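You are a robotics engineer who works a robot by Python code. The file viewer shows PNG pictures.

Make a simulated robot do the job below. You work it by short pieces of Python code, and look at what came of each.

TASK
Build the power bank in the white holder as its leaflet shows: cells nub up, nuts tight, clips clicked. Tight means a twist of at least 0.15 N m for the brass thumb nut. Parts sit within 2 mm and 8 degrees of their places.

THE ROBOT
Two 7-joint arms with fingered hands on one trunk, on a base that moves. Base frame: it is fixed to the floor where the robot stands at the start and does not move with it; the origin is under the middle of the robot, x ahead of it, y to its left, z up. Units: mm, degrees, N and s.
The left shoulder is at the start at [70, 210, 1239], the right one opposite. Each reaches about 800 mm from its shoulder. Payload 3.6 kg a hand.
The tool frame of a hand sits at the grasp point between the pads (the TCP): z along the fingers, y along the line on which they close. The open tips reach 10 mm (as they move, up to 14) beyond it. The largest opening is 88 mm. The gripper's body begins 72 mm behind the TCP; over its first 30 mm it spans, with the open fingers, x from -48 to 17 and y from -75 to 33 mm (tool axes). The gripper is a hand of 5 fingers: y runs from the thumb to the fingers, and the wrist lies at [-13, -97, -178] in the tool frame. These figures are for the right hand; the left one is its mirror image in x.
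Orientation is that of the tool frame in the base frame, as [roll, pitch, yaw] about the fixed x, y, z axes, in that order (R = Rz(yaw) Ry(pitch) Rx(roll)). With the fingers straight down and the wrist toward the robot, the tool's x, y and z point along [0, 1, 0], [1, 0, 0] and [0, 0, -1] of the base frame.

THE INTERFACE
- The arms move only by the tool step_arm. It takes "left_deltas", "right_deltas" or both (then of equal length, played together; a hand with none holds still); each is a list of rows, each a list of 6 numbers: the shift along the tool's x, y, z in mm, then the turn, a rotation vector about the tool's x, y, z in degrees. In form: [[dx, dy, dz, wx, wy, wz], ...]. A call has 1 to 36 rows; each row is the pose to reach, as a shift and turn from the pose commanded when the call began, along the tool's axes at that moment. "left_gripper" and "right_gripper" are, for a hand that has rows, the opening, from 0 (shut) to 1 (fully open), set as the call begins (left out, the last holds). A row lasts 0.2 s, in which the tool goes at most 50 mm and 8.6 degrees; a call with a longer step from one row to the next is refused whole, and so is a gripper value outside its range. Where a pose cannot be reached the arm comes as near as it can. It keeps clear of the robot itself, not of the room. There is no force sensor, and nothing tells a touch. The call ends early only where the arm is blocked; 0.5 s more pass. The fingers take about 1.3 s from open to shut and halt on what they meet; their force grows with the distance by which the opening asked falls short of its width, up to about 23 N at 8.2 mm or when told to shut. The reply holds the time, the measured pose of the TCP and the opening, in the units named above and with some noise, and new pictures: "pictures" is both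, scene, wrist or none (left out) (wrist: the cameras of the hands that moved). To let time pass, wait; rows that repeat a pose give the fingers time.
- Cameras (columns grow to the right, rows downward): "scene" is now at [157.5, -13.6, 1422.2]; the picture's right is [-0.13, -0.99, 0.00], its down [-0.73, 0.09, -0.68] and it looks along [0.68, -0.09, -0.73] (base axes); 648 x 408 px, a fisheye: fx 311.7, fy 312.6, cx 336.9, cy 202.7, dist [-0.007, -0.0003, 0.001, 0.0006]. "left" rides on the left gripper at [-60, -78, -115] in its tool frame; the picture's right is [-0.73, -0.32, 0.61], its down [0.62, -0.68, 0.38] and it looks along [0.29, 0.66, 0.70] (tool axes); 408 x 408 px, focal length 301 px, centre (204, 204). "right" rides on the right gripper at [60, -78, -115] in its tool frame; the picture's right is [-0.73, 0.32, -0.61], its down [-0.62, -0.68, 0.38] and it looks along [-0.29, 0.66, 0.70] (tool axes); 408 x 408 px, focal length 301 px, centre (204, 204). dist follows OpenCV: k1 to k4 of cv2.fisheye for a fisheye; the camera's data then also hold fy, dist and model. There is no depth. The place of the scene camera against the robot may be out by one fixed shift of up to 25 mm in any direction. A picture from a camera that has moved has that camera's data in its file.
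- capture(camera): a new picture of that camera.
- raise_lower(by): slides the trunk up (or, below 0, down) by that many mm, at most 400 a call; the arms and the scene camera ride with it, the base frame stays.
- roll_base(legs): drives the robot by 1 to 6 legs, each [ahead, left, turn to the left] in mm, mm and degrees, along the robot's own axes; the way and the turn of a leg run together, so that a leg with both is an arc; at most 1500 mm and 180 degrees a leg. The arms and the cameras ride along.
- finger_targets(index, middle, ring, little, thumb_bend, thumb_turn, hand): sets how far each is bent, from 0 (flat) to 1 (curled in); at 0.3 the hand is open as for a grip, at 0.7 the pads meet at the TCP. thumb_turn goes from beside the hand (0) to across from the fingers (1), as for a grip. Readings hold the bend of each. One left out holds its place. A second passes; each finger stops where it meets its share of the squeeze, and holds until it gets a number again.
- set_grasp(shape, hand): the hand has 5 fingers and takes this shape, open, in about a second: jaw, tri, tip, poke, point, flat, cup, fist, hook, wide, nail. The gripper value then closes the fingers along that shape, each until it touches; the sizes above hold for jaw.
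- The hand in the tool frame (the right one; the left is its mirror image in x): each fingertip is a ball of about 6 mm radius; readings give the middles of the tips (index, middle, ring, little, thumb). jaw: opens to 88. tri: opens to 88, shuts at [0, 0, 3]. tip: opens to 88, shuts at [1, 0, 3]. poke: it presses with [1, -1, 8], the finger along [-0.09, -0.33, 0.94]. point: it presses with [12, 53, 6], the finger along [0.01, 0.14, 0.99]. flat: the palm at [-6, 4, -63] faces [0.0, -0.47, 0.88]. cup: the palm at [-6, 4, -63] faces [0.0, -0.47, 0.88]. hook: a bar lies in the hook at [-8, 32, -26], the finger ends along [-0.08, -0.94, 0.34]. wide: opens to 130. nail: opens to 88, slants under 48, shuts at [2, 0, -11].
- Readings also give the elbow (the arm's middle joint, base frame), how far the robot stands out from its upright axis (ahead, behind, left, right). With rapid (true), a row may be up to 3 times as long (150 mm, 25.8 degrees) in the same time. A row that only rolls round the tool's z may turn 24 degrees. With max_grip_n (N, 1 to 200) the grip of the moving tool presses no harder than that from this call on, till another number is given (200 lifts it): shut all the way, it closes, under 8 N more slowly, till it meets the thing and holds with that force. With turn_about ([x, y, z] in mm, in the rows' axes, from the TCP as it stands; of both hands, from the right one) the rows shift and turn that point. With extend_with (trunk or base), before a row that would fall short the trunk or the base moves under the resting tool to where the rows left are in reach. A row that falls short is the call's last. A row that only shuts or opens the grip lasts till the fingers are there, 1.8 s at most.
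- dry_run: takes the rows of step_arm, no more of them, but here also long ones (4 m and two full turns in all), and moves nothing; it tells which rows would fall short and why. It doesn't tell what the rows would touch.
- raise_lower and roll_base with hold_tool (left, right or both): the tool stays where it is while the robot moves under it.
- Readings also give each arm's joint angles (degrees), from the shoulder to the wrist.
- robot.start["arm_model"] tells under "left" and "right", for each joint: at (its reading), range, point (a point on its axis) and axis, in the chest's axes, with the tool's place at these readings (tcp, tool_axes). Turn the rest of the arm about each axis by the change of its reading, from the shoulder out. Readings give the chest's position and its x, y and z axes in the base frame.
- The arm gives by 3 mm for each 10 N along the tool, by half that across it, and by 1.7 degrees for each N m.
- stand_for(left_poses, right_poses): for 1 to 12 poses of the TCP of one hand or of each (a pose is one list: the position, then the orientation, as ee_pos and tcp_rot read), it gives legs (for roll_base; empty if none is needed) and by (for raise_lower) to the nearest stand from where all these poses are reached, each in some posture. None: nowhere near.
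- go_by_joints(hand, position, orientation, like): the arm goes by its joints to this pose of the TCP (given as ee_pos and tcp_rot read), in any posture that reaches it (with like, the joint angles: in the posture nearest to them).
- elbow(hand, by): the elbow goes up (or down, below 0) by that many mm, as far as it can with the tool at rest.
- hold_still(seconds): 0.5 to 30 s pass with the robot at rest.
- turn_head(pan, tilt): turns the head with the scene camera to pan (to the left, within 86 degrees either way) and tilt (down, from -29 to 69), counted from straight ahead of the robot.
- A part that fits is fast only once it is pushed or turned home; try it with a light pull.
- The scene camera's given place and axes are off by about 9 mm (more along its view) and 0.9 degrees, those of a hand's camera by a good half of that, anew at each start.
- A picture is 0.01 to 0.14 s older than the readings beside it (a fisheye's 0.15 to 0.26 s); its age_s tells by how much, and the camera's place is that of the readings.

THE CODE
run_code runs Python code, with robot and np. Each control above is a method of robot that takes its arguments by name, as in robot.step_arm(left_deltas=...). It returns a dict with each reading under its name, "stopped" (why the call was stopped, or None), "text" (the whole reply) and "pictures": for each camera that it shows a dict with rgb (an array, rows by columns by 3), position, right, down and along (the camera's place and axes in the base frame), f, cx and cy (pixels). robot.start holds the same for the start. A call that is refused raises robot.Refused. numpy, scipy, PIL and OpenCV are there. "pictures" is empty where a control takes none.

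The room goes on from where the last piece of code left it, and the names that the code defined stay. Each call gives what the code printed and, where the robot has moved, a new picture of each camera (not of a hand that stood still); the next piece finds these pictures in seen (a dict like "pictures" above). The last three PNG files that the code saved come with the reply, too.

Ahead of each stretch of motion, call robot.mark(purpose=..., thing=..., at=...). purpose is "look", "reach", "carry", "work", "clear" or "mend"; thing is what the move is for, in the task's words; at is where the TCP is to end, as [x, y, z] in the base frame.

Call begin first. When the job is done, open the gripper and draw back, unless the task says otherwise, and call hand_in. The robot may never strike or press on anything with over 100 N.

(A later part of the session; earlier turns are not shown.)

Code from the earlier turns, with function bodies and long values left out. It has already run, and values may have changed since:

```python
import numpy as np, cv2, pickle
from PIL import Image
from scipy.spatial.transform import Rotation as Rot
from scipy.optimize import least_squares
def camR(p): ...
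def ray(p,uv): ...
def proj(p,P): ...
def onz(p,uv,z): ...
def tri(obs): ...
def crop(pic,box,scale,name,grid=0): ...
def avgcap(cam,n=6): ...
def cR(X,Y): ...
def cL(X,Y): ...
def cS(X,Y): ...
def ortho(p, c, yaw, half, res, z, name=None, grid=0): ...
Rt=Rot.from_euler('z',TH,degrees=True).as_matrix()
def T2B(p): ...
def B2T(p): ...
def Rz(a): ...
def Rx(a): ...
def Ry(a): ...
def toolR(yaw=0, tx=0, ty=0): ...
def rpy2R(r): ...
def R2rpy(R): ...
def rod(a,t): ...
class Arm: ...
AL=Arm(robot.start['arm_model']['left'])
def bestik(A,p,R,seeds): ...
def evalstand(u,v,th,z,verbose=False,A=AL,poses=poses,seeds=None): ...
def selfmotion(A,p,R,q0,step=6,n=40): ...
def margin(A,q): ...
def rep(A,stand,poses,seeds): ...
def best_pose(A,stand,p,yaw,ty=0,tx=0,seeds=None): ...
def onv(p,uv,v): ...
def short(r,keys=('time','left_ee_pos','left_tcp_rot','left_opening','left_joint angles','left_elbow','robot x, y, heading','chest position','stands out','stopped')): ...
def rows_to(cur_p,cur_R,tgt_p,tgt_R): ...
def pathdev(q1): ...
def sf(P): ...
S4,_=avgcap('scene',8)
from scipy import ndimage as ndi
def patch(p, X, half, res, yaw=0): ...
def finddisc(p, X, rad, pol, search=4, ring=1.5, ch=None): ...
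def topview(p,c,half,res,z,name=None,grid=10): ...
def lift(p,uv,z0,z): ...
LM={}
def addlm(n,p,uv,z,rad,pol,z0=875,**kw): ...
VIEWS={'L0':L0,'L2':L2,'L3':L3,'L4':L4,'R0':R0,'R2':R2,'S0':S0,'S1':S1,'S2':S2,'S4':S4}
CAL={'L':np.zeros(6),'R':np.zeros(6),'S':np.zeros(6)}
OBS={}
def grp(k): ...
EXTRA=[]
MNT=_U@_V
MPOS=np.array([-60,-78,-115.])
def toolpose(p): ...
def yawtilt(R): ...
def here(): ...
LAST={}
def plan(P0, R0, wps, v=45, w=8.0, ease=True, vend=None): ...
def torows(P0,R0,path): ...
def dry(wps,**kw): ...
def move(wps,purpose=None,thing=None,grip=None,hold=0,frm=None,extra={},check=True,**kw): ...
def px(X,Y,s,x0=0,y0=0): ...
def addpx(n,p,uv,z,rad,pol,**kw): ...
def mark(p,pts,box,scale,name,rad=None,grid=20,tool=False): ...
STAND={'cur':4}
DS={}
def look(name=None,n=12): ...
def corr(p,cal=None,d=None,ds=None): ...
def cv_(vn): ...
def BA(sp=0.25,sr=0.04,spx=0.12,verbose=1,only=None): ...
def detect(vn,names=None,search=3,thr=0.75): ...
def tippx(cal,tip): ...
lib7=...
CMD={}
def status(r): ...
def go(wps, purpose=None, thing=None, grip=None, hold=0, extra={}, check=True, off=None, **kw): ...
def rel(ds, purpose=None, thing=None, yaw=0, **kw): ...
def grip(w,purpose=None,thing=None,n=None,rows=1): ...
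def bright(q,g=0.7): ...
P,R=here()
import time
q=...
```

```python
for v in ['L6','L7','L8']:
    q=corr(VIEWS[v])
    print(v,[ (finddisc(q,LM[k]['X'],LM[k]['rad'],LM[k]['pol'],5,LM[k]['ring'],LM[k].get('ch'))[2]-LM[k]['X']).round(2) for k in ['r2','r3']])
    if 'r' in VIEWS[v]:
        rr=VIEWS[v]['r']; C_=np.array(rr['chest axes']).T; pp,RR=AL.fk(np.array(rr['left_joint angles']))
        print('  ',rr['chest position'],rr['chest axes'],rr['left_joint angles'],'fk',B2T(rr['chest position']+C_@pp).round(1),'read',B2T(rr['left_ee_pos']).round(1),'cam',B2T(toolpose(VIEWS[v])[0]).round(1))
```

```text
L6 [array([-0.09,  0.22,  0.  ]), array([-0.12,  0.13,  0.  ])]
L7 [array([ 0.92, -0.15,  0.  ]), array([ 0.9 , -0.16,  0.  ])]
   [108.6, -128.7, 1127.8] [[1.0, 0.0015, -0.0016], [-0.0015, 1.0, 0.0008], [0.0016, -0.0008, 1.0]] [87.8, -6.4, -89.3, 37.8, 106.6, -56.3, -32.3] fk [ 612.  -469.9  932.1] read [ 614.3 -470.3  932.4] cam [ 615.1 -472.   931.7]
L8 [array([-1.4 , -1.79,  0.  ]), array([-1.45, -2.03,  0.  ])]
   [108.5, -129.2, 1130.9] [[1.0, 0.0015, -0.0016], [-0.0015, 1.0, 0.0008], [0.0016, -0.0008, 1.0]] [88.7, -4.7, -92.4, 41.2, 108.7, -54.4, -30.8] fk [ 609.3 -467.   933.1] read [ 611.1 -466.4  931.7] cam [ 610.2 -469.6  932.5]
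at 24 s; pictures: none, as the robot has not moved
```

```python
lib8=r'''
GRAY=(1/3,1/3,1/3)
def seg(a,b,nrm,pol=0,ch=GRAY,step=3.0):
    a=np.array(a,float);b=np.array(b,float); n=max(2,int(np.linalg.norm(b-a)/step)+1); P=np.linspace(a,b,n); t=(b-a)/np.linalg.norm(b-a)
    return np.c_[P,np.tile(t,(n,1)),np.tile(nrm,(n,1)),np.full(n,pol),np.tile(ch,(n,1))]
def segn(a,b,nrm,n,pol=0,ch=GRAY):
    a=np.array(a,float);b=np.array(b,float); P=np.linspace(a,b,n); t=(b-a)/np.linalg.norm(b-a)
    return np.c_[P,np.tile(t,(n,1)),np.tile(nrm,(n,1)),np.full(n,pol),np.tile(ch,(n,1))]
def circ(c,r,pol=0,ch=GRAY,n=20,a0=0,a1=360):
    a=np.radians(np.linspace(a0,a1,n,endpoint=(a1-a0<360))); N=np.c_[np.cos(a),np.sin(a),0*a]
    return np.c_[np.array(c,float)+r*N,np.c_[-N[:,1],N[:,0],0*a],N,np.full(n,pol),np.tile(ch,(n,1))]
def rect(hu,hv,z,cr=4,pol=0,ch=GRAY,sides='FNLR',n=16,c=(0,0)):
    o=[];cu,cv=c
    if 'F' in sides: o.append(segn((cu+hu,cv-hv+cr,z),(cu+hu,cv+hv-cr,z),(1,0,0),n,pol,ch))
    if 'N' in sides: o.append(segn((cu-hu,cv-hv+cr,z),(cu-hu,cv+hv-cr,z),(-1,0,0),n,pol,ch))
    if 'L' in sides: o.append(segn((cu-hu+cr,cv+hv,z),(cu+hu-cr,cv+hv,z),(0,1,0),n,pol,ch))
    if 'R' in sides: o.append(segn((cu-hu+cr,cv-hv,z),(cu+hu-cr,cv-hv,z),(0,-1,0),n,pol,ch))
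    return np.vstack(o)
def poseR(x): return Rz(x[3])@(Rot.from_rotvec([x[4],x[5],0],degrees=True).as_matrix() if len(x)>4 else np.eye(3))
def place(M,x):
    R=poseR(x); M=M.copy(); M[:,:3]=M[:,:3]@R.T+np.array(x[:3]); M[:,3:6]=M[:,3:6]@R.T; M[:,6:9]=M[:,6:9]@R.T; return M
def measure(p,M,rng=4,thr=2.0):
    # pol: +1 brighter on the outward side
    uv=proj(p,T2B(M[:,:3])); t=proj(p,T2B(M[:,:3]+0.2*M[:,3:6]))-uv; t/=np.linalg.norm(t,axis=1)[:,None]+1e-9
    n=np.c_[-t[:,1],t[:,0]]; o=proj(p,T2B(M[:,:3]+0.2*M[:,6:9]))-uv; n*=np.where((n*o).sum(1)<0,-1,1)[:,None]
    s=np.arange(-rng-1,rng+1.01,0.25); img=p['rgb'].astype(np.float32); prof=0
    for k in (-0.7,0,0.7):
        G=(uv[:,None,:]+k*t[:,None,:]+s[None,:,None]*n[:,None,:]).astype(np.float32)
        prof=prof+cv2.remap(img,G[...,0],G[...,1],cv2.INTER_CUBIC)/3
    f=(prof*M[:,None,10:13]).sum(2); g=(f[:,4:]-f[:,:-4]); sg=s[2:-2]
    pol=M[:,9:10]; g=np.where(pol==0,np.abs(g),g*pol)
    w=g*np.exp(-0.5*(sg/(rng*0.8))**2); lm=np.zeros_like(g,bool); lm[:,1:-1]=(g[:,1:-1]>=g[:,:-2])&(g[:,1:-1]>g[:,2:])
    i=np.where(lm,w,-1e9).argmax(1); ii=np.clip(i,1,len(sg)-2); k=np.arange(len(M))
    a,b,c=g[k,ii-1],g[k,ii],g[k,ii+1]; d=sg[ii]+0.25*0.5*(a-c)/np.minimum(a-2*b+c,-1e-6)
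    H,W=img.shape[:2]; ok=lm[k,i]&(b>thr)&(uv[:,0]>2)&(uv[:,0]<W-3)&(uv[:,1]>2)&(uv[:,1]<H-3)
    if p.get('mask') is not None: ok&=~p['mask'][np.clip(uv[:,1].round().astype(int),0,H-1),np.clip(uv[:,0].round().astype(int),0,W-1)]
    return uv+np.clip(d,-rng-1,rng+1)[:,None]*n,n,ok,b
def efit(views,model,x0,sd,rngs=(6,3,2,1.5),thr=2.0,spx=0.3,show=None):
    # model(x,i)-> placed edge array for view i ; sd: prior sd (0 = fixed)
    x0=np.array(x0,float); sd=np.array(sd,float); fr=sd>0; x=x0.copy()
    for rng in rngs:
        ms=[measure(p,model(x,i),rng,thr) for i,p in enumerate(views)]
        def f(y,raw=False):
            xx=x0.copy(); xx[fr]=y; o=[]
            for i,p in enumerate(views):
                m,n,ok,b=ms[i]; o.append((((proj(p,T2B(model(xx,i)[:,:3]))-m)*n).sum(1))[ok])
            o=np.concatenate(o)
            if raw: return o
            c=max(0.35,rng/6); o=np.sign(o)*c*np.sqrt(np.log1p((o/c)**2))
            return np.r_[o/spx,(y-x0[fr])/sd[fr]]
        s=least_squares(f,x[fr],method='lm',diff_step=None); x[fr]=s.x
    e=f(s.x,True); sdo=np.zeros(len(x)); sdo[fr]=np.sqrt(np.diag(np.linalg.inv(s.jac.T@s.jac)))
    info=dict(n=len(e),inl=int((np.abs(e)<0.6).sum()),mad=round(float(np.median(np.abs(e))),2),sd=sdo.round(2))
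    if show:
        ims=[]
        for i,p in enumerate(views):
            M=model(x,i); uv=proj(p,T2B(M[:,:3])); lo=np.clip(uv.min(0)-12,0,407).astype(int); hi=np.clip(uv.max(0)+12,1,np.array(p['rgb'].shape[1::-1])).astype(int)
            sc=min(8,(760 if len(views)==1 else 1100/len(views))/max(hi-lo)); c=np.ascontiguousarray(crop(bright(p),(lo[0],lo[1],hi[0],hi[1]),sc,None))
            m,n,ok,b=ms[i]; e_=((uv-m)*n).sum(1)
            for a,o_,ee in zip(uv,ok,e_):
                X=((a-lo+.5)*sc-.5)*16; cv2.circle(c,(int(X[0]),int(X[1])),20,(0,255,0) if o_ and abs(ee)<0.6 else (255,0,0),-1,cv2.LINE_AA,4)
            ims.append(c)
        H=max(c.shape[0] for c in ims); Image.fromarray(np.hstack([np.pad(c,((0,H-c.shape[0]),(0,4),(0,0))) for c in ims])).save(show)
    return x,info
def tcp_of(q):
    # tool pose that belongs to a corrected view
    c=CAL['L']; Rraw=camR(q)@Rot.from_rotvec(np.radians(c[3:6])).as_matrix().T; pos=q['position']-Rraw@c[:3]; R=Rraw@MNT.T
    return B2T(pos-R@MPOS),R
def hmask(p,poly):
    m=np.zeros(p['rgb'].shape[:2],np.uint8)
    for q in poly: cv2.fillPoly(m,[np.array(q,np.int32)],1)
    return m>0
'''
exec(lib8); open('lib.py','a').write(lib8)
vs=[corr(VIEWS[v]) for v in ['L6','L7','L8']]
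BL=(0,0.3,0.7)
def mbase(x,i):
    pose=np.r_[x[:3]+x[7+3*i:10+3*i],x[3]]
    return place(rect(x[4],x[5],0,5,1,BL,n=24),pose)
x,info=efit(vs,mbase,[612.4,-469.1,871,1.6,34,49,0]+[0]*9,[5,5,5,2,2,2,0]+[1]*9,show='a.png'); print(x.round(2),info)
for i,q in enumerate(vs): print(tcp_of(q)[0].round(2),'rel',(x[:3]+x[7+3*i:10+3*i]-tcp_of(q)[0]).round(2))
```

```text
[ 6.1185e+02 -4.6969e+02  8.7142e+02  1.5700e+00  3.3770e+01  4.8690e+01
  0.0000e+00  6.0000e-02  6.5000e-01 -3.5000e-01  1.0300e+00  1.9000e-01
 -5.1000e-01 -1.1100e+00 -8.7000e-01  8.7000e-01] {'n': 268, 'inl': 260, 'mad': 0.06, 'sd': array([1.11, 1.38, 3.11, 0.03, 0.56, 0.8 , 0.  , 0.58, 0.58, 0.74, 0.57,
       0.58, 0.6 , 0.57, 0.57, 0.61])}
[ 610.74 -461.26  970.16] rel [  1.17  -7.77 -99.09]
[ 615.08 -471.95  931.75] rel [ -2.19   2.45 -60.83]
[ 610.24 -469.61  932.5 ] rel [  0.5   -0.95 -60.21]
at 24 s; pictures: a.png
```

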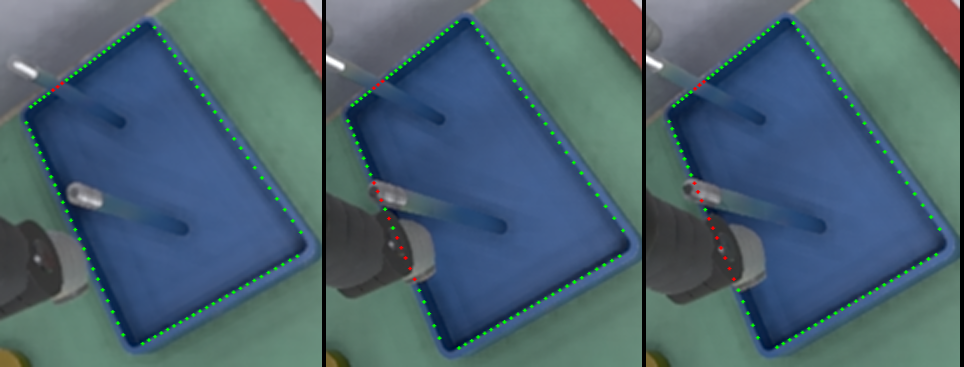

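```python
np.set_printoptions(suppress=True,linewidth=160)
grip(0,'reach','blue base',n=12)
p=look('L9',12); q=corr(p)
def mb1(x,i): return place(rect(33.8,48.7,0,5,1,BL,n=24),x)
x,info=efit([q],mb1,[611,-470,872,1.6,0,0],[5,5,5,3,3,3],show='a.png'); print(x.round(2),info,(x[:3]-tcp_of(q)[0]).round(2))
```

```text
t=26.1 TCP [610.2, -469.6, 932.4] yaw/tilt [-88.5, 0.04, 0.06]  err [-2.6, -0.9, 0.7] rot [-0.14, 0.07, -0.03] open 20.4 q [89, -5, -92, 41, 109, -54, -31] 
   tips [-0.2, 11.0, 2.5] [-0.8, -12.9, 0.8] bend [0.66, 0.95, 0.97, 0.97, 0.61, 1.0]
[ 607.8  -471.62  875.01   -0.07   -0.06   -4.75] {'n': 85, 'inl': 81, 'mad': 0.08, 'sd': array([0.06, 0.06, 0.19, 0.07, 0.17, 0.3 ])} [ -2.4   -2.03 -57.35]
at 26 s; pictures: scene, left, a.png
```

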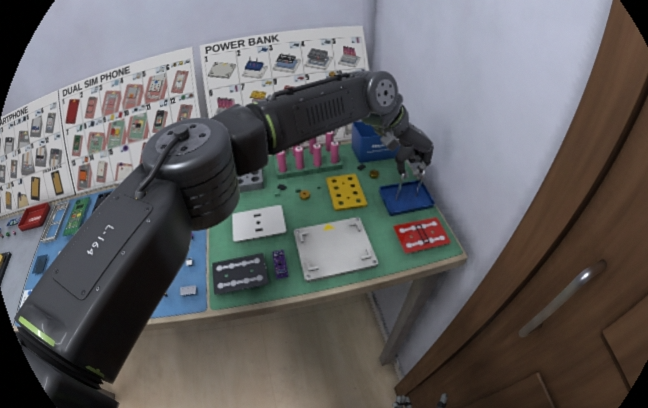

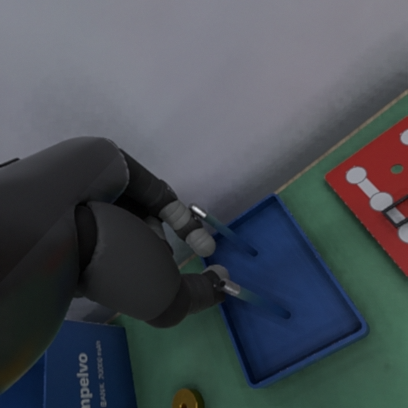

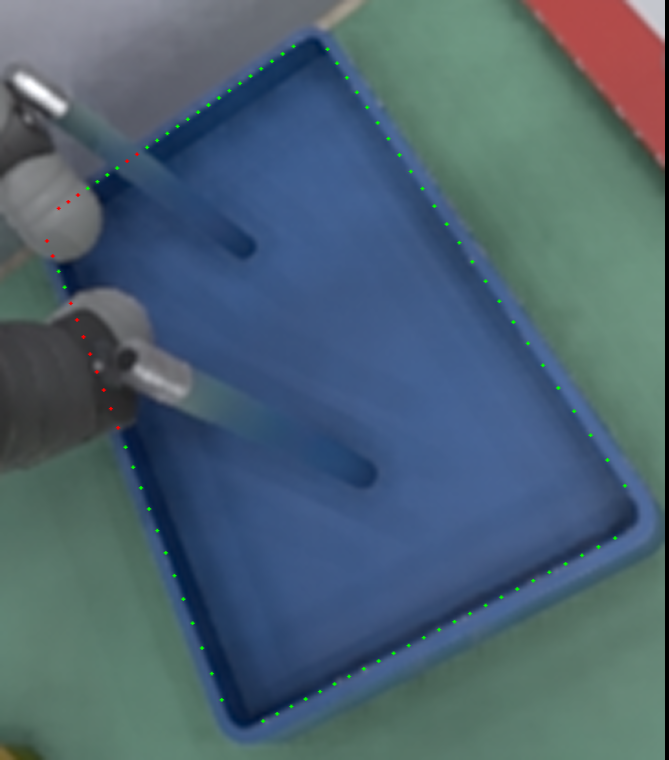

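```python
grip(64,'mend','blue base')
p=look('L10',12); q=corr(p); print(detect('L10',search=4))
x,info=efit([q],mb1,[610,-470,872,1.0,0,0],[5,5,5,3,3,3],show='a.png'); print(x.round(2),info,(x[:3]-tcp_of(q)[0]).round(2))
# wall plane sweep
def wallimg(q,v,us,zs):
    P=np.stack(np.broadcast_arrays(us[None,:],v,zs[:,None]),-1); uv=proj(q,T2B(P.reshape(-1,3))).reshape(len(zs),len(us),2).astype(np.float32)
    g=cv2.remap(q['rgb'].mean(2).astype(np.float32),uv[...,0],uv[...,1],cv2.INTER_LINEAR,borderValue=np.nan)
    return g
us=np.arange(560,700,1.); zs=np.arange(960,900,-1.)
a5,a5b,a6=corr(VIEWS['L5']),corr(VIEWS['L5b']),corr(VIEWS['L6'])
for v in range(-515,-570,-5):
    A_,B_=[wallimg(k,v,us,zs) for k in (a5,a5b)]
    A_,B_=[ndi.gaussian_filter(k,1.5)-ndi.gaussian_filter(k,6) for k in (A_,B_)]; m=np.isfinite(A_)&np.isfinite(B_)
    print(v,m.sum(),round(np.corrcoef(A_[m],B_[m])[0,1],3),end=' | ')
```

```text
t=27.1 TCP [610.1, -469.6, 932.4] yaw/tilt [-88.49, 0.05, 0.06]  err [-2.7, -0.9, 0.7] rot [-0.14, 0.07, -0.03] open 65.9 q [89, -5, -92, 41, 109, -54, -31] 
   tips [0.5, 38.1, 4.1] [0.0, -39.4, 1.9] bend [0.4, 0.93, 0.95, 0.96, 0.4, 1.0]
['r2', 'r3']
[ 607.18 -470.79  872.19    1.39   -0.12    0.06] {'n': 89, 'inl': 85, 'mad': 0.07, 'sd': array([0.06, 0.06, 0.21, 0.06, 0.16, 0.2 ])} [ -2.92  -1.23 -60.17]
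-515 8400 -0.032 | -520 8400 -0.08 | -525 8400 -0.327 | -530 8400 -0.287 | -535 8400 -0.201 | -540 8400 0.301 | -545 8400 0.446 | -550 8400 0.423 | -555 8400 0.427 | -560 8400 0.499 | -565 8400 0.579 |
at 27 s; pictures: scene, left, a.png
```

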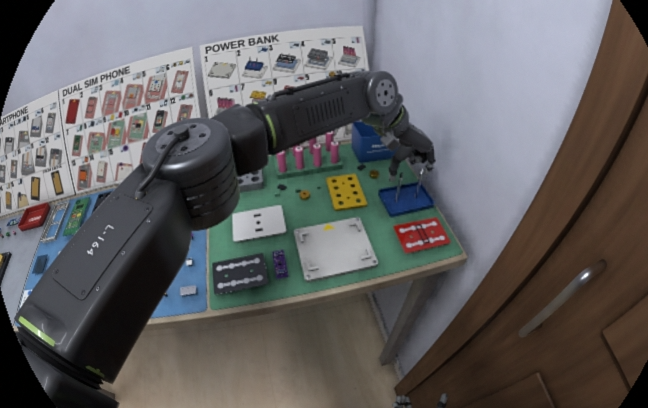

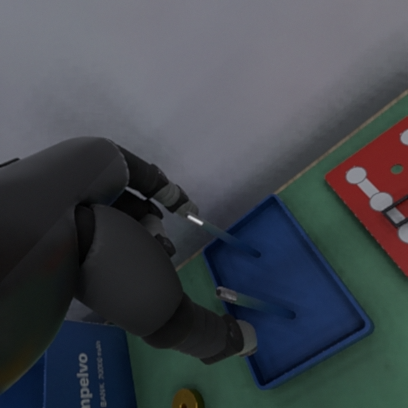

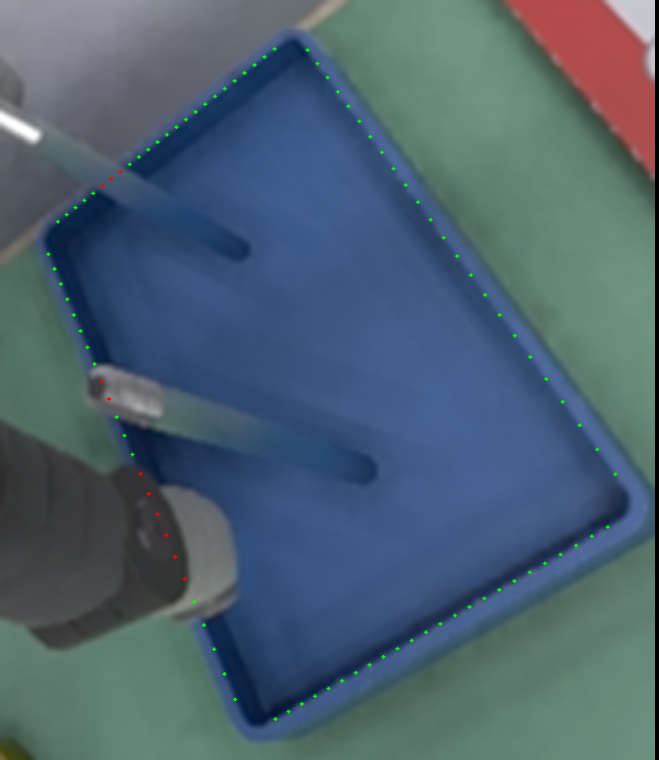

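```python
c=corr(VIEWS['L4'])['position']; print(proj(S4,c),proj(S4,c+[0,-10,0]),proj(S4,c+[0,0,10]),np.linalg.norm(c-S4['position']))
P,R=toolpose(VIEWS['L4']); print('thumb',proj(S4,P+R@[0.3,-50,1]),'index',proj(S4,P+R@[-3.9,49.3,2.4]),'cellFR',proj(S4,T2B(LM['c3']['X'])),'hs1',proj(S4,T2B(LM['hs1']['X'])))
crop(S4,(215,50,295,190),6,'a.png',10)
for lean in (6,10):
    R_=toolR(1.4,0,-lean); print(lean,B2T(R_@[0,0,-100]).round(1),B2T(R_@[-82,-78,-115]).round(1))
    path=plan(CMD['P'],CMD['R'],[((610,-468,962),toolR(-86)),((609,-452,975),toolR(-40,0,-lean/2)),((608,-450,950),R_),((608,-456,872),R_)])
    d=robot.dry_run(left_deltas=torows(CMD['P'],CMD['R'],path)); print(d['text'][:300])
    st=(64,-154,18,1128); print(best_pose(AL,st,(608,-456,872),1.4,-lean))
```

```text
[[278.43186808 101.45862197]] [[290.57853667 101.30393599]] [[277.20931462  90.3462418 ]] 256.02396468227755
thumb [[246.43972464 184.5107678 ]] index [[268.99798628 137.03483786]] cellFR [[341.41427575 139.5957183 ]] hs1 [[364.91749662 212.36371095]]
6 [-0.3 10.4 99.5] [-76.3 -71.4 122.9]
every row is in reach
left fingertips at the last pose, as now bent (base frame): [[754.0, -232.0, 867.0], [712.0, -235.0, 910.0], [704.0, -222.0, 914.0], [700.0, -213.0, 919.0], [681.0, -257.0, 869.0]]
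(np.float64(10.95978608758314), array([  89.34375033,  -11.58438131, -107.92435602,   54.40339012,   61.25793311,  -70.04021391,   98.18448967]), array([ 446.26630397, -150.15835383, 1116.52449256]))
10 [-0.4 17.4 98.5] [-76.5 -62.7 127.5]
every row is in reach
left fingertips at the last pose, as now bent (base frame): [[754.0, -232.0, 867.0], [711.0, -232.0, 909.0], [703.0, -219.0, 913.0], [699.0, -210.0, 917.0], [682.0, -257.0, 869.0]]
(np.float64(13.352975069197539), array([  92.28423114,   -9.64702493, -112.62961807,   59.12554134,   63.84133324,  -64.87965924,  104.30737727]), array([ 452.73439134, -140.85637727, 1129.55146438]))
at 27 s; pictures: scene, a.png
```

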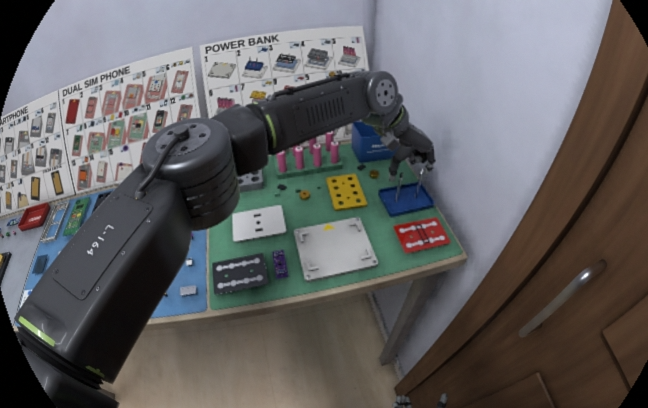

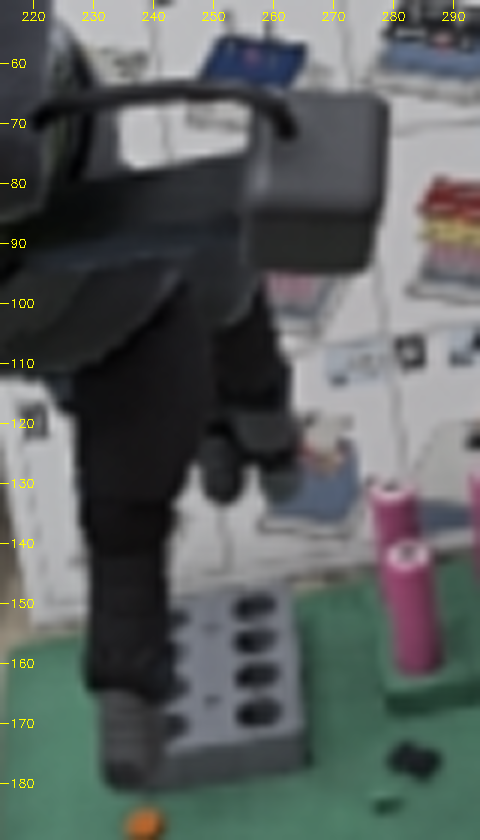

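```python
for v in VIEWS:
    if VIEWS[v]['cam']=='L': VIEWS[v]['stand']=0
STAND['cur']=0; DS.clear()
for v in ['L9','L10']: VIEWS.pop(v) if v=='L9' else None
for k in list(OBS):
    if k[0] not in VIEWS: OBS.pop(k)
_BA=BA
def BA(**kw):
    kw.setdefault('sp',1.0); kw.setdefault('sr',0.06); return _BA(**kw)
for v in ['L7','L8','L10']: detect(v,search=4)
BA(verbose=2)
vs=[cv_(v) for v in ['L4','L5','L5b']]
GB=(0,0.6,-0.6)
def mb(x,i):
    top=rect(33.8,48.7,0,5,1,BL,n=24)
    out=[top,rect(x[4],x[5],-x[6],6,1,GB,'NL',n=24),rect(x[4],x[5],0,6,1,GB,'F',n=24)]
    return place(np.vstack(out),x[:4])
x,info=efit(vs,mb,[612,-469,871.4,1.6,36,51,11],[3,3,3,1,1,1,3],rngs=(2.5,2,1.5),show='a.png'); print(x.round(2),info)
```

```text
CAL [-1.68  0.92 -2.09  0.08  0.58 -0.08] +- [0.84 0.79 1.57 0.13 0.1  0.12] tool [ 1.18 -1.46 -2.12]
  L0 35 rms 0.09 [ 0.37 -0.87  0.58 -0.05 -0.01  0.03]
  L2 17 rms 0.03 [ 0.32  0.7   0.06  0.05 -0.01 -0.05]
  L3 41 rms 0.09 [ 0.19  0.75 -0.79 -0.04 -0.   -0.01]
  L4 37 rms 0.11 [-0.59 -0.19  0.69  0.02 -0.    0.03]
  L5 28 rms 0.39 [ 0.29 -1.85 -0.42 -0.04 -0.01 -0.06]
  L5b 26 rms 0.07 [-0.87  0.51  0.42  0.05  0.03  0.06]
  L6 6 rms 0.08 [-0.03 -0.47  0.59 -0.01 -0.    0.  ]
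  L7 2 rms 0.01 [-0.96 -0.53  0.51 -0.01  0.01 -0.01]
  L8 2 rms 0.02 [ 0.66  1.02 -0.82  0.02 -0.01  0.01]
  L10 2 rms 0.03 [ 0.64  0.97 -0.84  0.02 -0.01  0.01]
{}
{'btn': 866.7, 'c': 925.4, 'g': 880.9, 'hs': 872.2, 'k': 869.3, 'kh': 868.9, 'lid': 870.0, 'nA': 869.0, 'nB': 868.6, 'r': 870.0, 'rh': 869.4, 'st': 940.5, 'y': 868.3}
[ 610.11 -467.23  874.28    1.72   35.66   50.7    11.63] {'n': 390, 'inl': 379, 'mad': 0.11, 'sd': array([0.16, 0.19, 0.24, 0.07, 0.09, 0.2 , 0.29])}
at 27 s; pictures: a.png
```

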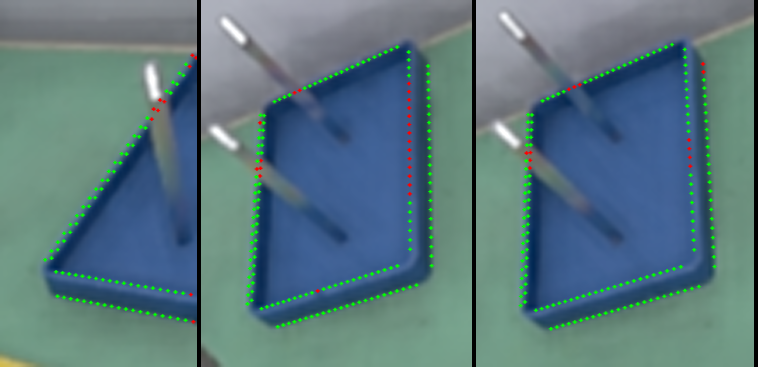

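```python
OBS.pop(('L5','st0')); OBS.pop(('L5','st1')); BA(verbose=0)
CMD['off']=np.array([-1.0,0,1.0])
RB=toolR(1.4,0,-6)
go([((610,-468,960),toolR(-86)),((608,-455,972),toolR(-45,0,-3)),((607,-446,962),RB)],'mend','blue base',grip=88)
r=robot.set_grasp(shape='tri',hand='left'); status(r); print(r['left_fingertips'])
p=look('L11',16); print(detect('L11',search=4)); q=corr(p)
crop(bright(q),(0,0,408,408),2.3,'a.png',20)
S,_=avgcap('scene',4); crop(S,(330,60,490,240),5,'b.png',20);
```

```text
t=30.2 TCP [608.5, -444.8, 958.4] yaw/tilt [1.02, -6.24, 0.07]  err [0.5, 1.2, -2.6] rot [-0.24, 0.07, -0.38] open 83.2 q [99, -6, -104, 64, 67, -76, 97] 
t=31.1 TCP [608.3, -444.9, 958.4] yaw/tilt [1.0, -6.22, 0.06]  err [0.3, 1.1, -2.6] rot [-0.23, 0.05, -0.4] open 78.1 q [99, -6, -104, 64, 67, -76, 97] 
[[-6.4, 49.9, 2.0], [7.5, 43.8, 3.4], [21.1, -6.1, -46.7], [30.3, -6.3, -52.1], [0.5, -50.7, 1.7]]
['y3', 'nB', 'nA']
at 35 s; pictures: scene, left, a.png, b.png
```

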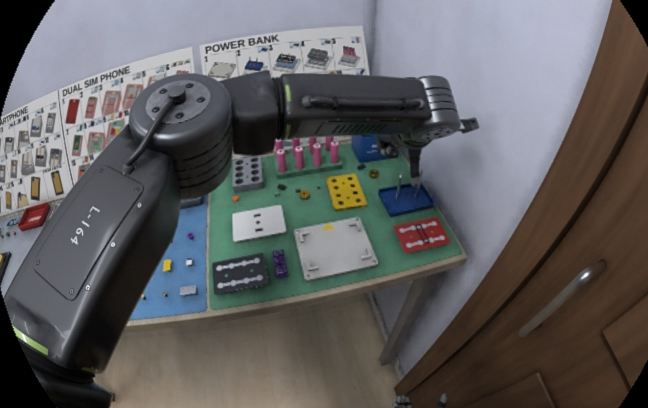

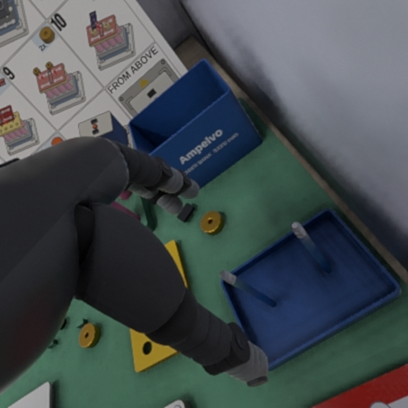

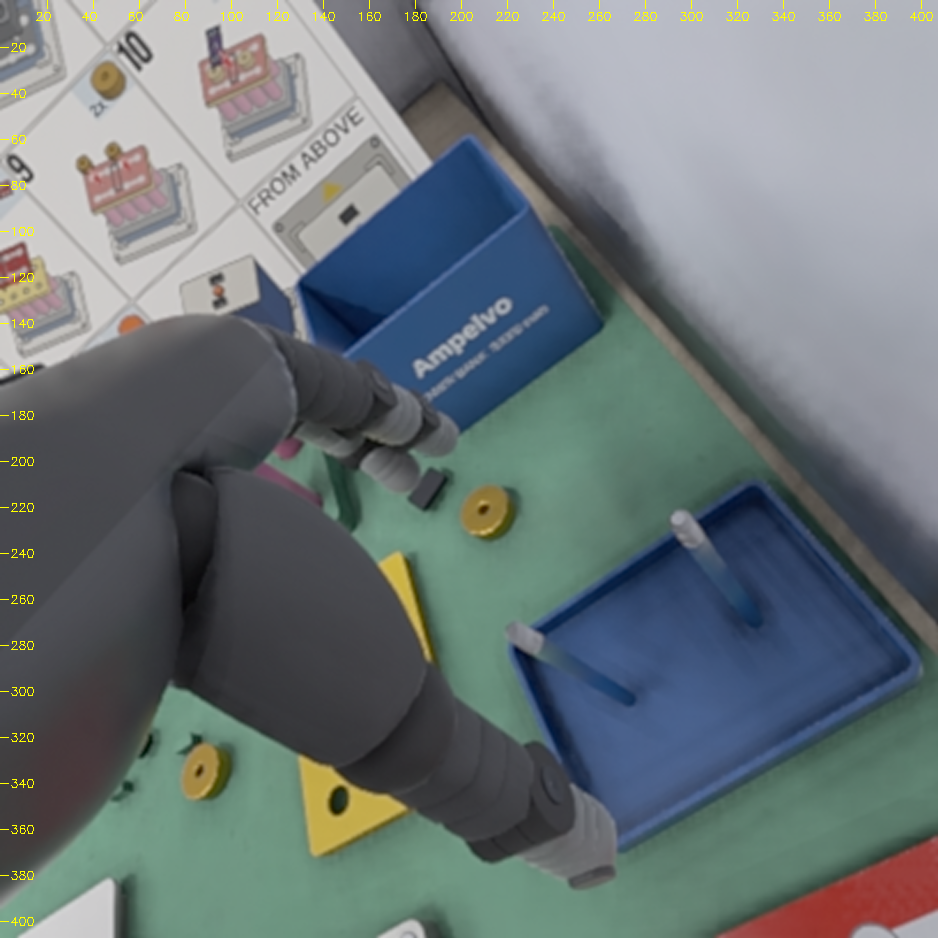

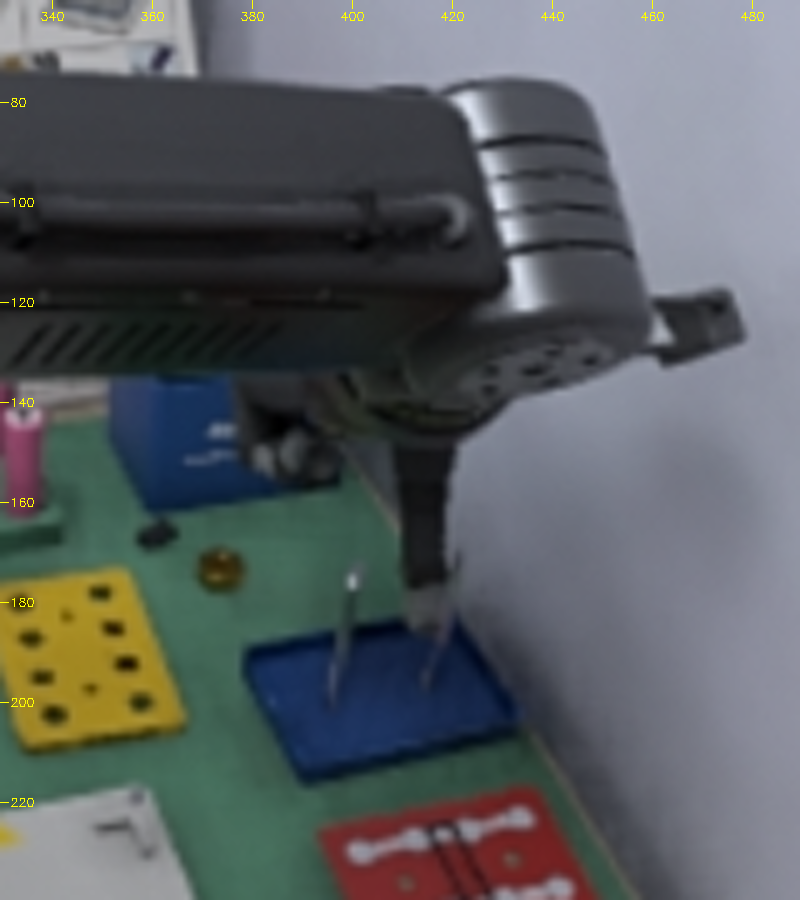

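```python
r=robot.hold_still(seconds=0.5) if False else None
p=look('L11',16); q=corr(p); print(detect('L11',search=4))
d=robot.dry_run(left_deltas=[[0,0,0,0,0,0]]); print(d['text'])
x,info=efit([q],mb1,[606,-468,874,1.4,0,0],[5,5,5,3,0,0],show='a.png'); Pn,Rn=tcp_of(q); print(x.round(2),info,Pn.round(1),(x[:3]-Pn).round(2),yawtilt(Rn))
tips=np.array(eval(d['text'].split('(base frame):')[1])); print(((tips-np.array(LAST['r']['left_ee_pos']))@Rn).round(1))
```

```text
['y3', 'nB', 'nA']
every row is in reach
left fingertips at the last pose, as now bent (base frame): [[764.0, -225.0, 959.0], [760.0, -211.0, 956.0], [701.0, -212.0, 1003.0], [696.0, -203.0, 1008.0], [668.0, -251.0, 959.0]]
[ 606.69 -466.81  872.48    1.71    0.      0.  ] {'n': 91, 'inl': 84, 'mad': 0.06, 'sd': array([0.05, 0.03, 0.13, 0.06, 0.  , 0.  ])} [ 608.3 -444.8  958.4] [ -1.6  -22.03 -85.89] [ 1.00012212 -6.22357669  0.05960333]
[[ -6.9  49.1   0.5]
 [  7.9  49.9   1.9]
 [ 21.   -6.2 -46.7]
 [ 30.5  -8.  -52.8]
 [ -0.2 -50.1  -0.1]]
at 40 s; pictures: scene, a.png
```

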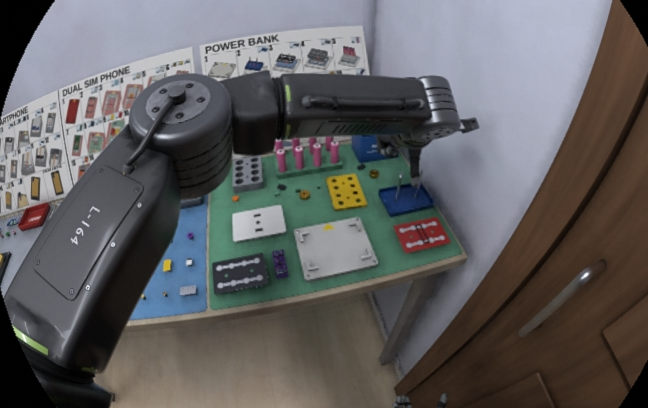

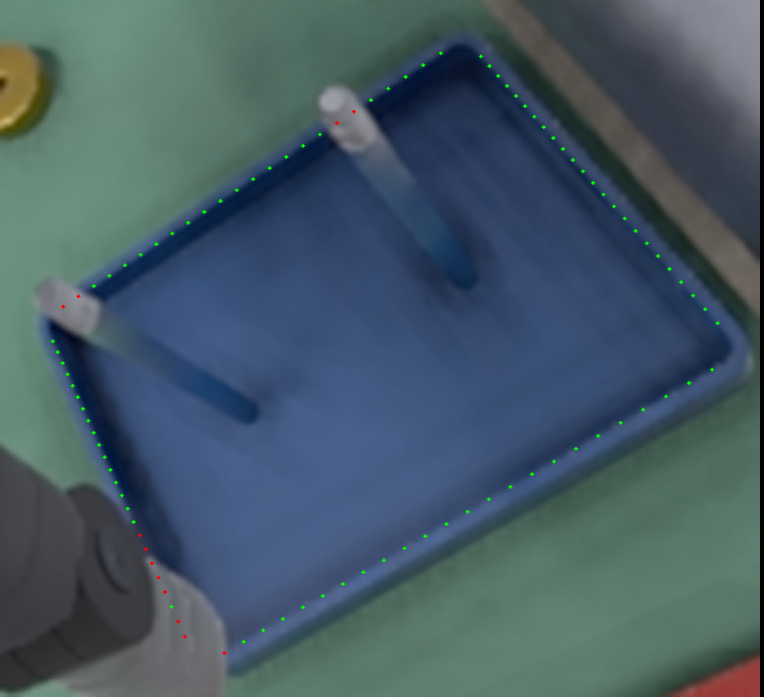

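```python
rel([(-2,-7,-18),(-2,-7,-60),(-2,-7,-86)],'reach','blue base',yaw=0.7,v=20)
p=look('L12',12); q=corr(p); print(detect('L12',search=4))
x,info=efit([q],mb1,[606,-467,872.5,1.7,0,0],[5,5,5,3,2,2],show='a.png'); Pn,Rn=tcp_of(q); print(x.round(2),info,Pn.round(1),(x[:3]-Pn).round(2))
S,_=avgcap('scene',4); crop(S,(350,120,510,260),5,'b.png',20);
```

```text
t=43.7 TCP [605.6, -453.2, 874.1] yaw/tilt [1.98, -6.13, 0.13]  err [-0.4, -0.2, -0.9] rot [-0.13, 0.12, -0.12] open 81.1 q [86, -9, -100, 58, 53, -75, 98] 
['c7']
[ 606.01 -467.82  873.52    1.65   -0.19    0.32] {'n': 62, 'inl': 61, 'mad': 0.06, 'sd': array([0.09, 0.04, 0.15, 0.08, 0.17, 0.13])} [ 605.6 -453.3  874.1] [  0.45 -14.48  -0.63]
at 47 s; pictures: scene, left, a.png, b.png
```

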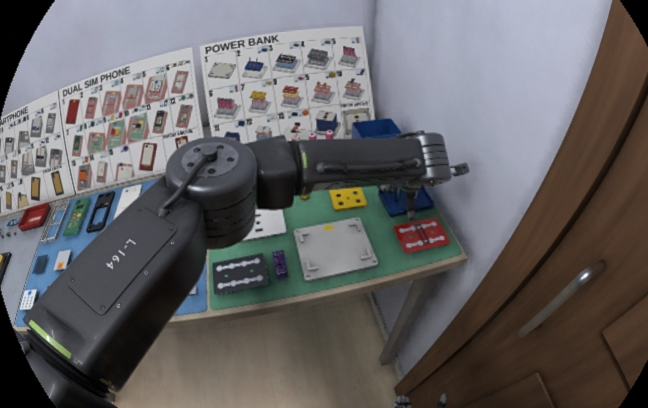

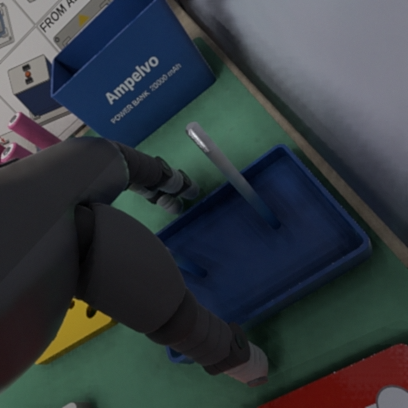

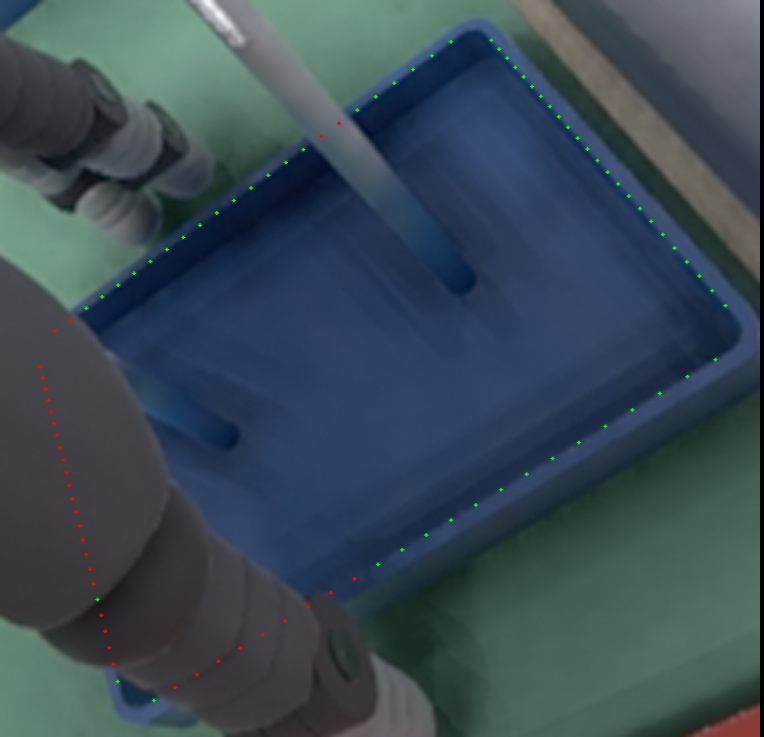

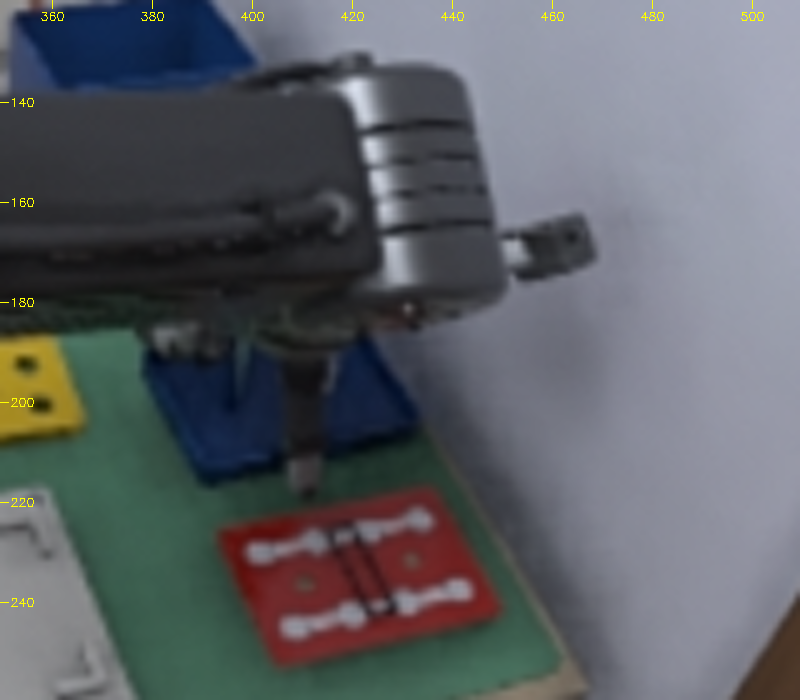

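```python
print(LAST['r']['left_fingertips'],LAST['r']['left_bend'])
grip(0,'reach','blue base',n=12); print(LAST['r']['left_fingertips'])
def inhand(model,x0,sd,name=None,show='a.png',n=10,**kw):
    p=look(name,n); q=corr(p); Pn,Rn=tcp_of(q)
    x0=np.array(x0,float); x0[:3]+=Pn
    x,info=efit([q],model,x0,sd,show=show,**kw); print('pose',x.round(2).tolist(),info,'rel',(x[:3]-Pn).round(2).tolist()); return x,Pn,q
x,Pn,q=inhand(mb1,[0.4,-14.5,-0.6,1.7,0,0],[5,5,5,3,3,3])
```

```text
[[-6.9, 49.7, 2.3], [8.6, 49.9, 3.0], [21.1, -6.1, -46.7], [30.3, -6.3, -52.1], [0.5, -50.7, 1.7]] [0.31, 0.3, 0.95, 0.96, 0.34, 0.97]
t=49.3 TCP [605.5, -453.4, 874.2] yaw/tilt [1.95, -6.14, 0.16]  err [-0.5, -0.4, -0.8] rot [-0.14, 0.16, -0.15] open 66.4 q [85, -9, -100, 58, 53, -75, 98] 
   tips [-6.7, 39.9, 2.7] [0.2, -40.1, 3.2] bend [0.39, 0.39, 0.99, 1.0, 0.41, 0.99]
[[-6.7, 39.9, 2.7], [7.8, 40.0, 2.8], [19.7, -5.1, -50.8], [30.2, -7.4, -56.1], [0.2, -40.1, 3.2]]
pose [605.71, -467.8, 873.46, 1.43, -0.15, 0.3] {'n': 64, 'inl': 62, 'mad': 0.07, 'sd': array([0.1 , 0.04, 0.17, 0.08, 0.17, 0.14])} rel [0.24, -14.43, -0.77]
at 49 s; pictures: scene, left, a.png
```

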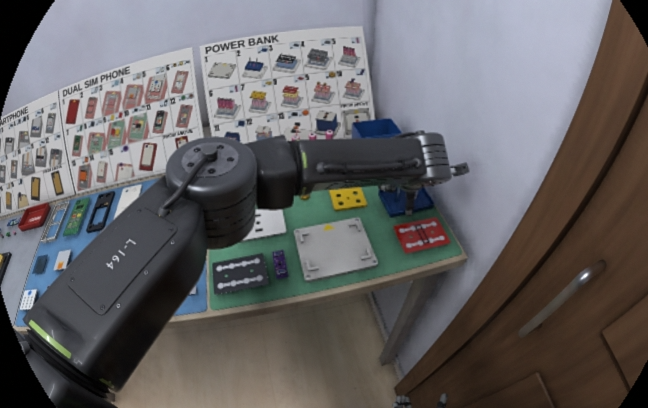

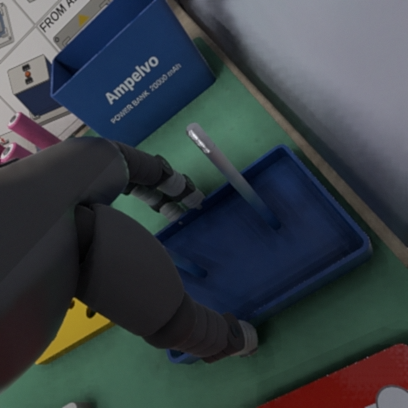

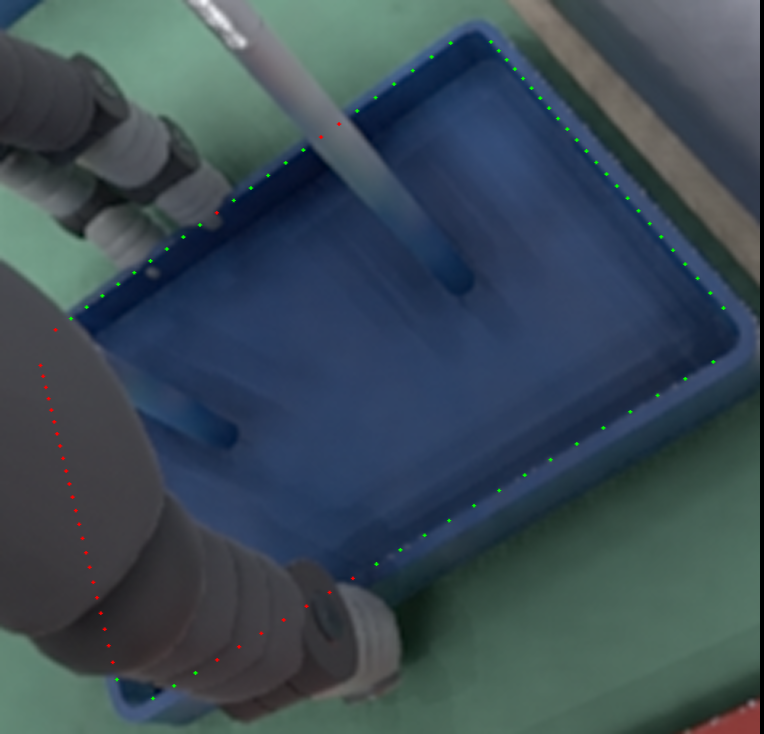

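```python
HC=np.mean([LM['hs%d'%i]['X'] for i in range(4)],0); print(HC,[LM['hs%d'%i]['X'].round(1).tolist() for i in range(4)])
off=CMD['off']; P0=CMD['P']+off
RH=Rz(-1.5)@CMD['R']
go([(P0+[0,3,14],CMD['R'],12),((585,-410,910),Rz(-.5)@CMD['R']),((HC[0],HC[1]+14.4,900),RH)],'carry','blue base')
x,Pn,q=inhand(mb1,[0.2,-14.4,-0.8,0,0,0],[5,5,5,3,3,3],name='H1',show=None,n=16)
topview(cv_('L5b'),(HC[0],HC[1]),(68,76),0.17,871,'b.png',10)
crop(bright(q,0.9),(120,100,408,408),3,'a.png',20);
```

```text
[ 522.38826127 -292.09479431  872.39464015] [[572.0, -233.8, 872.4], [572.5, -349.3, 872.4], [472.8, -350.0, 872.4], [472.4, -235.3, 872.4]]
t=51.3 TCP [521.9, -274.4, 895.6] yaw/tilt [0.65, -6.24, -0.15]  err [-1.5, 3.3, -3.4] rot [-0.24, -0.15, 0.05] open 66.4 q [112, 16, -124, 118, 59, -72, 131] 
pose [521.61, -289.23, 895.57, 0.19, 4.05, -0.29] {'n': 62, 'inl': 50, 'mad': 0.16, 'sd': array([0.08, 0.05, 0.13, 0.1 , 0.19, 0.14])} rel [-0.27, -14.84, 0.0]
at 51 s; pictures: scene, left, b.png, a.png
```

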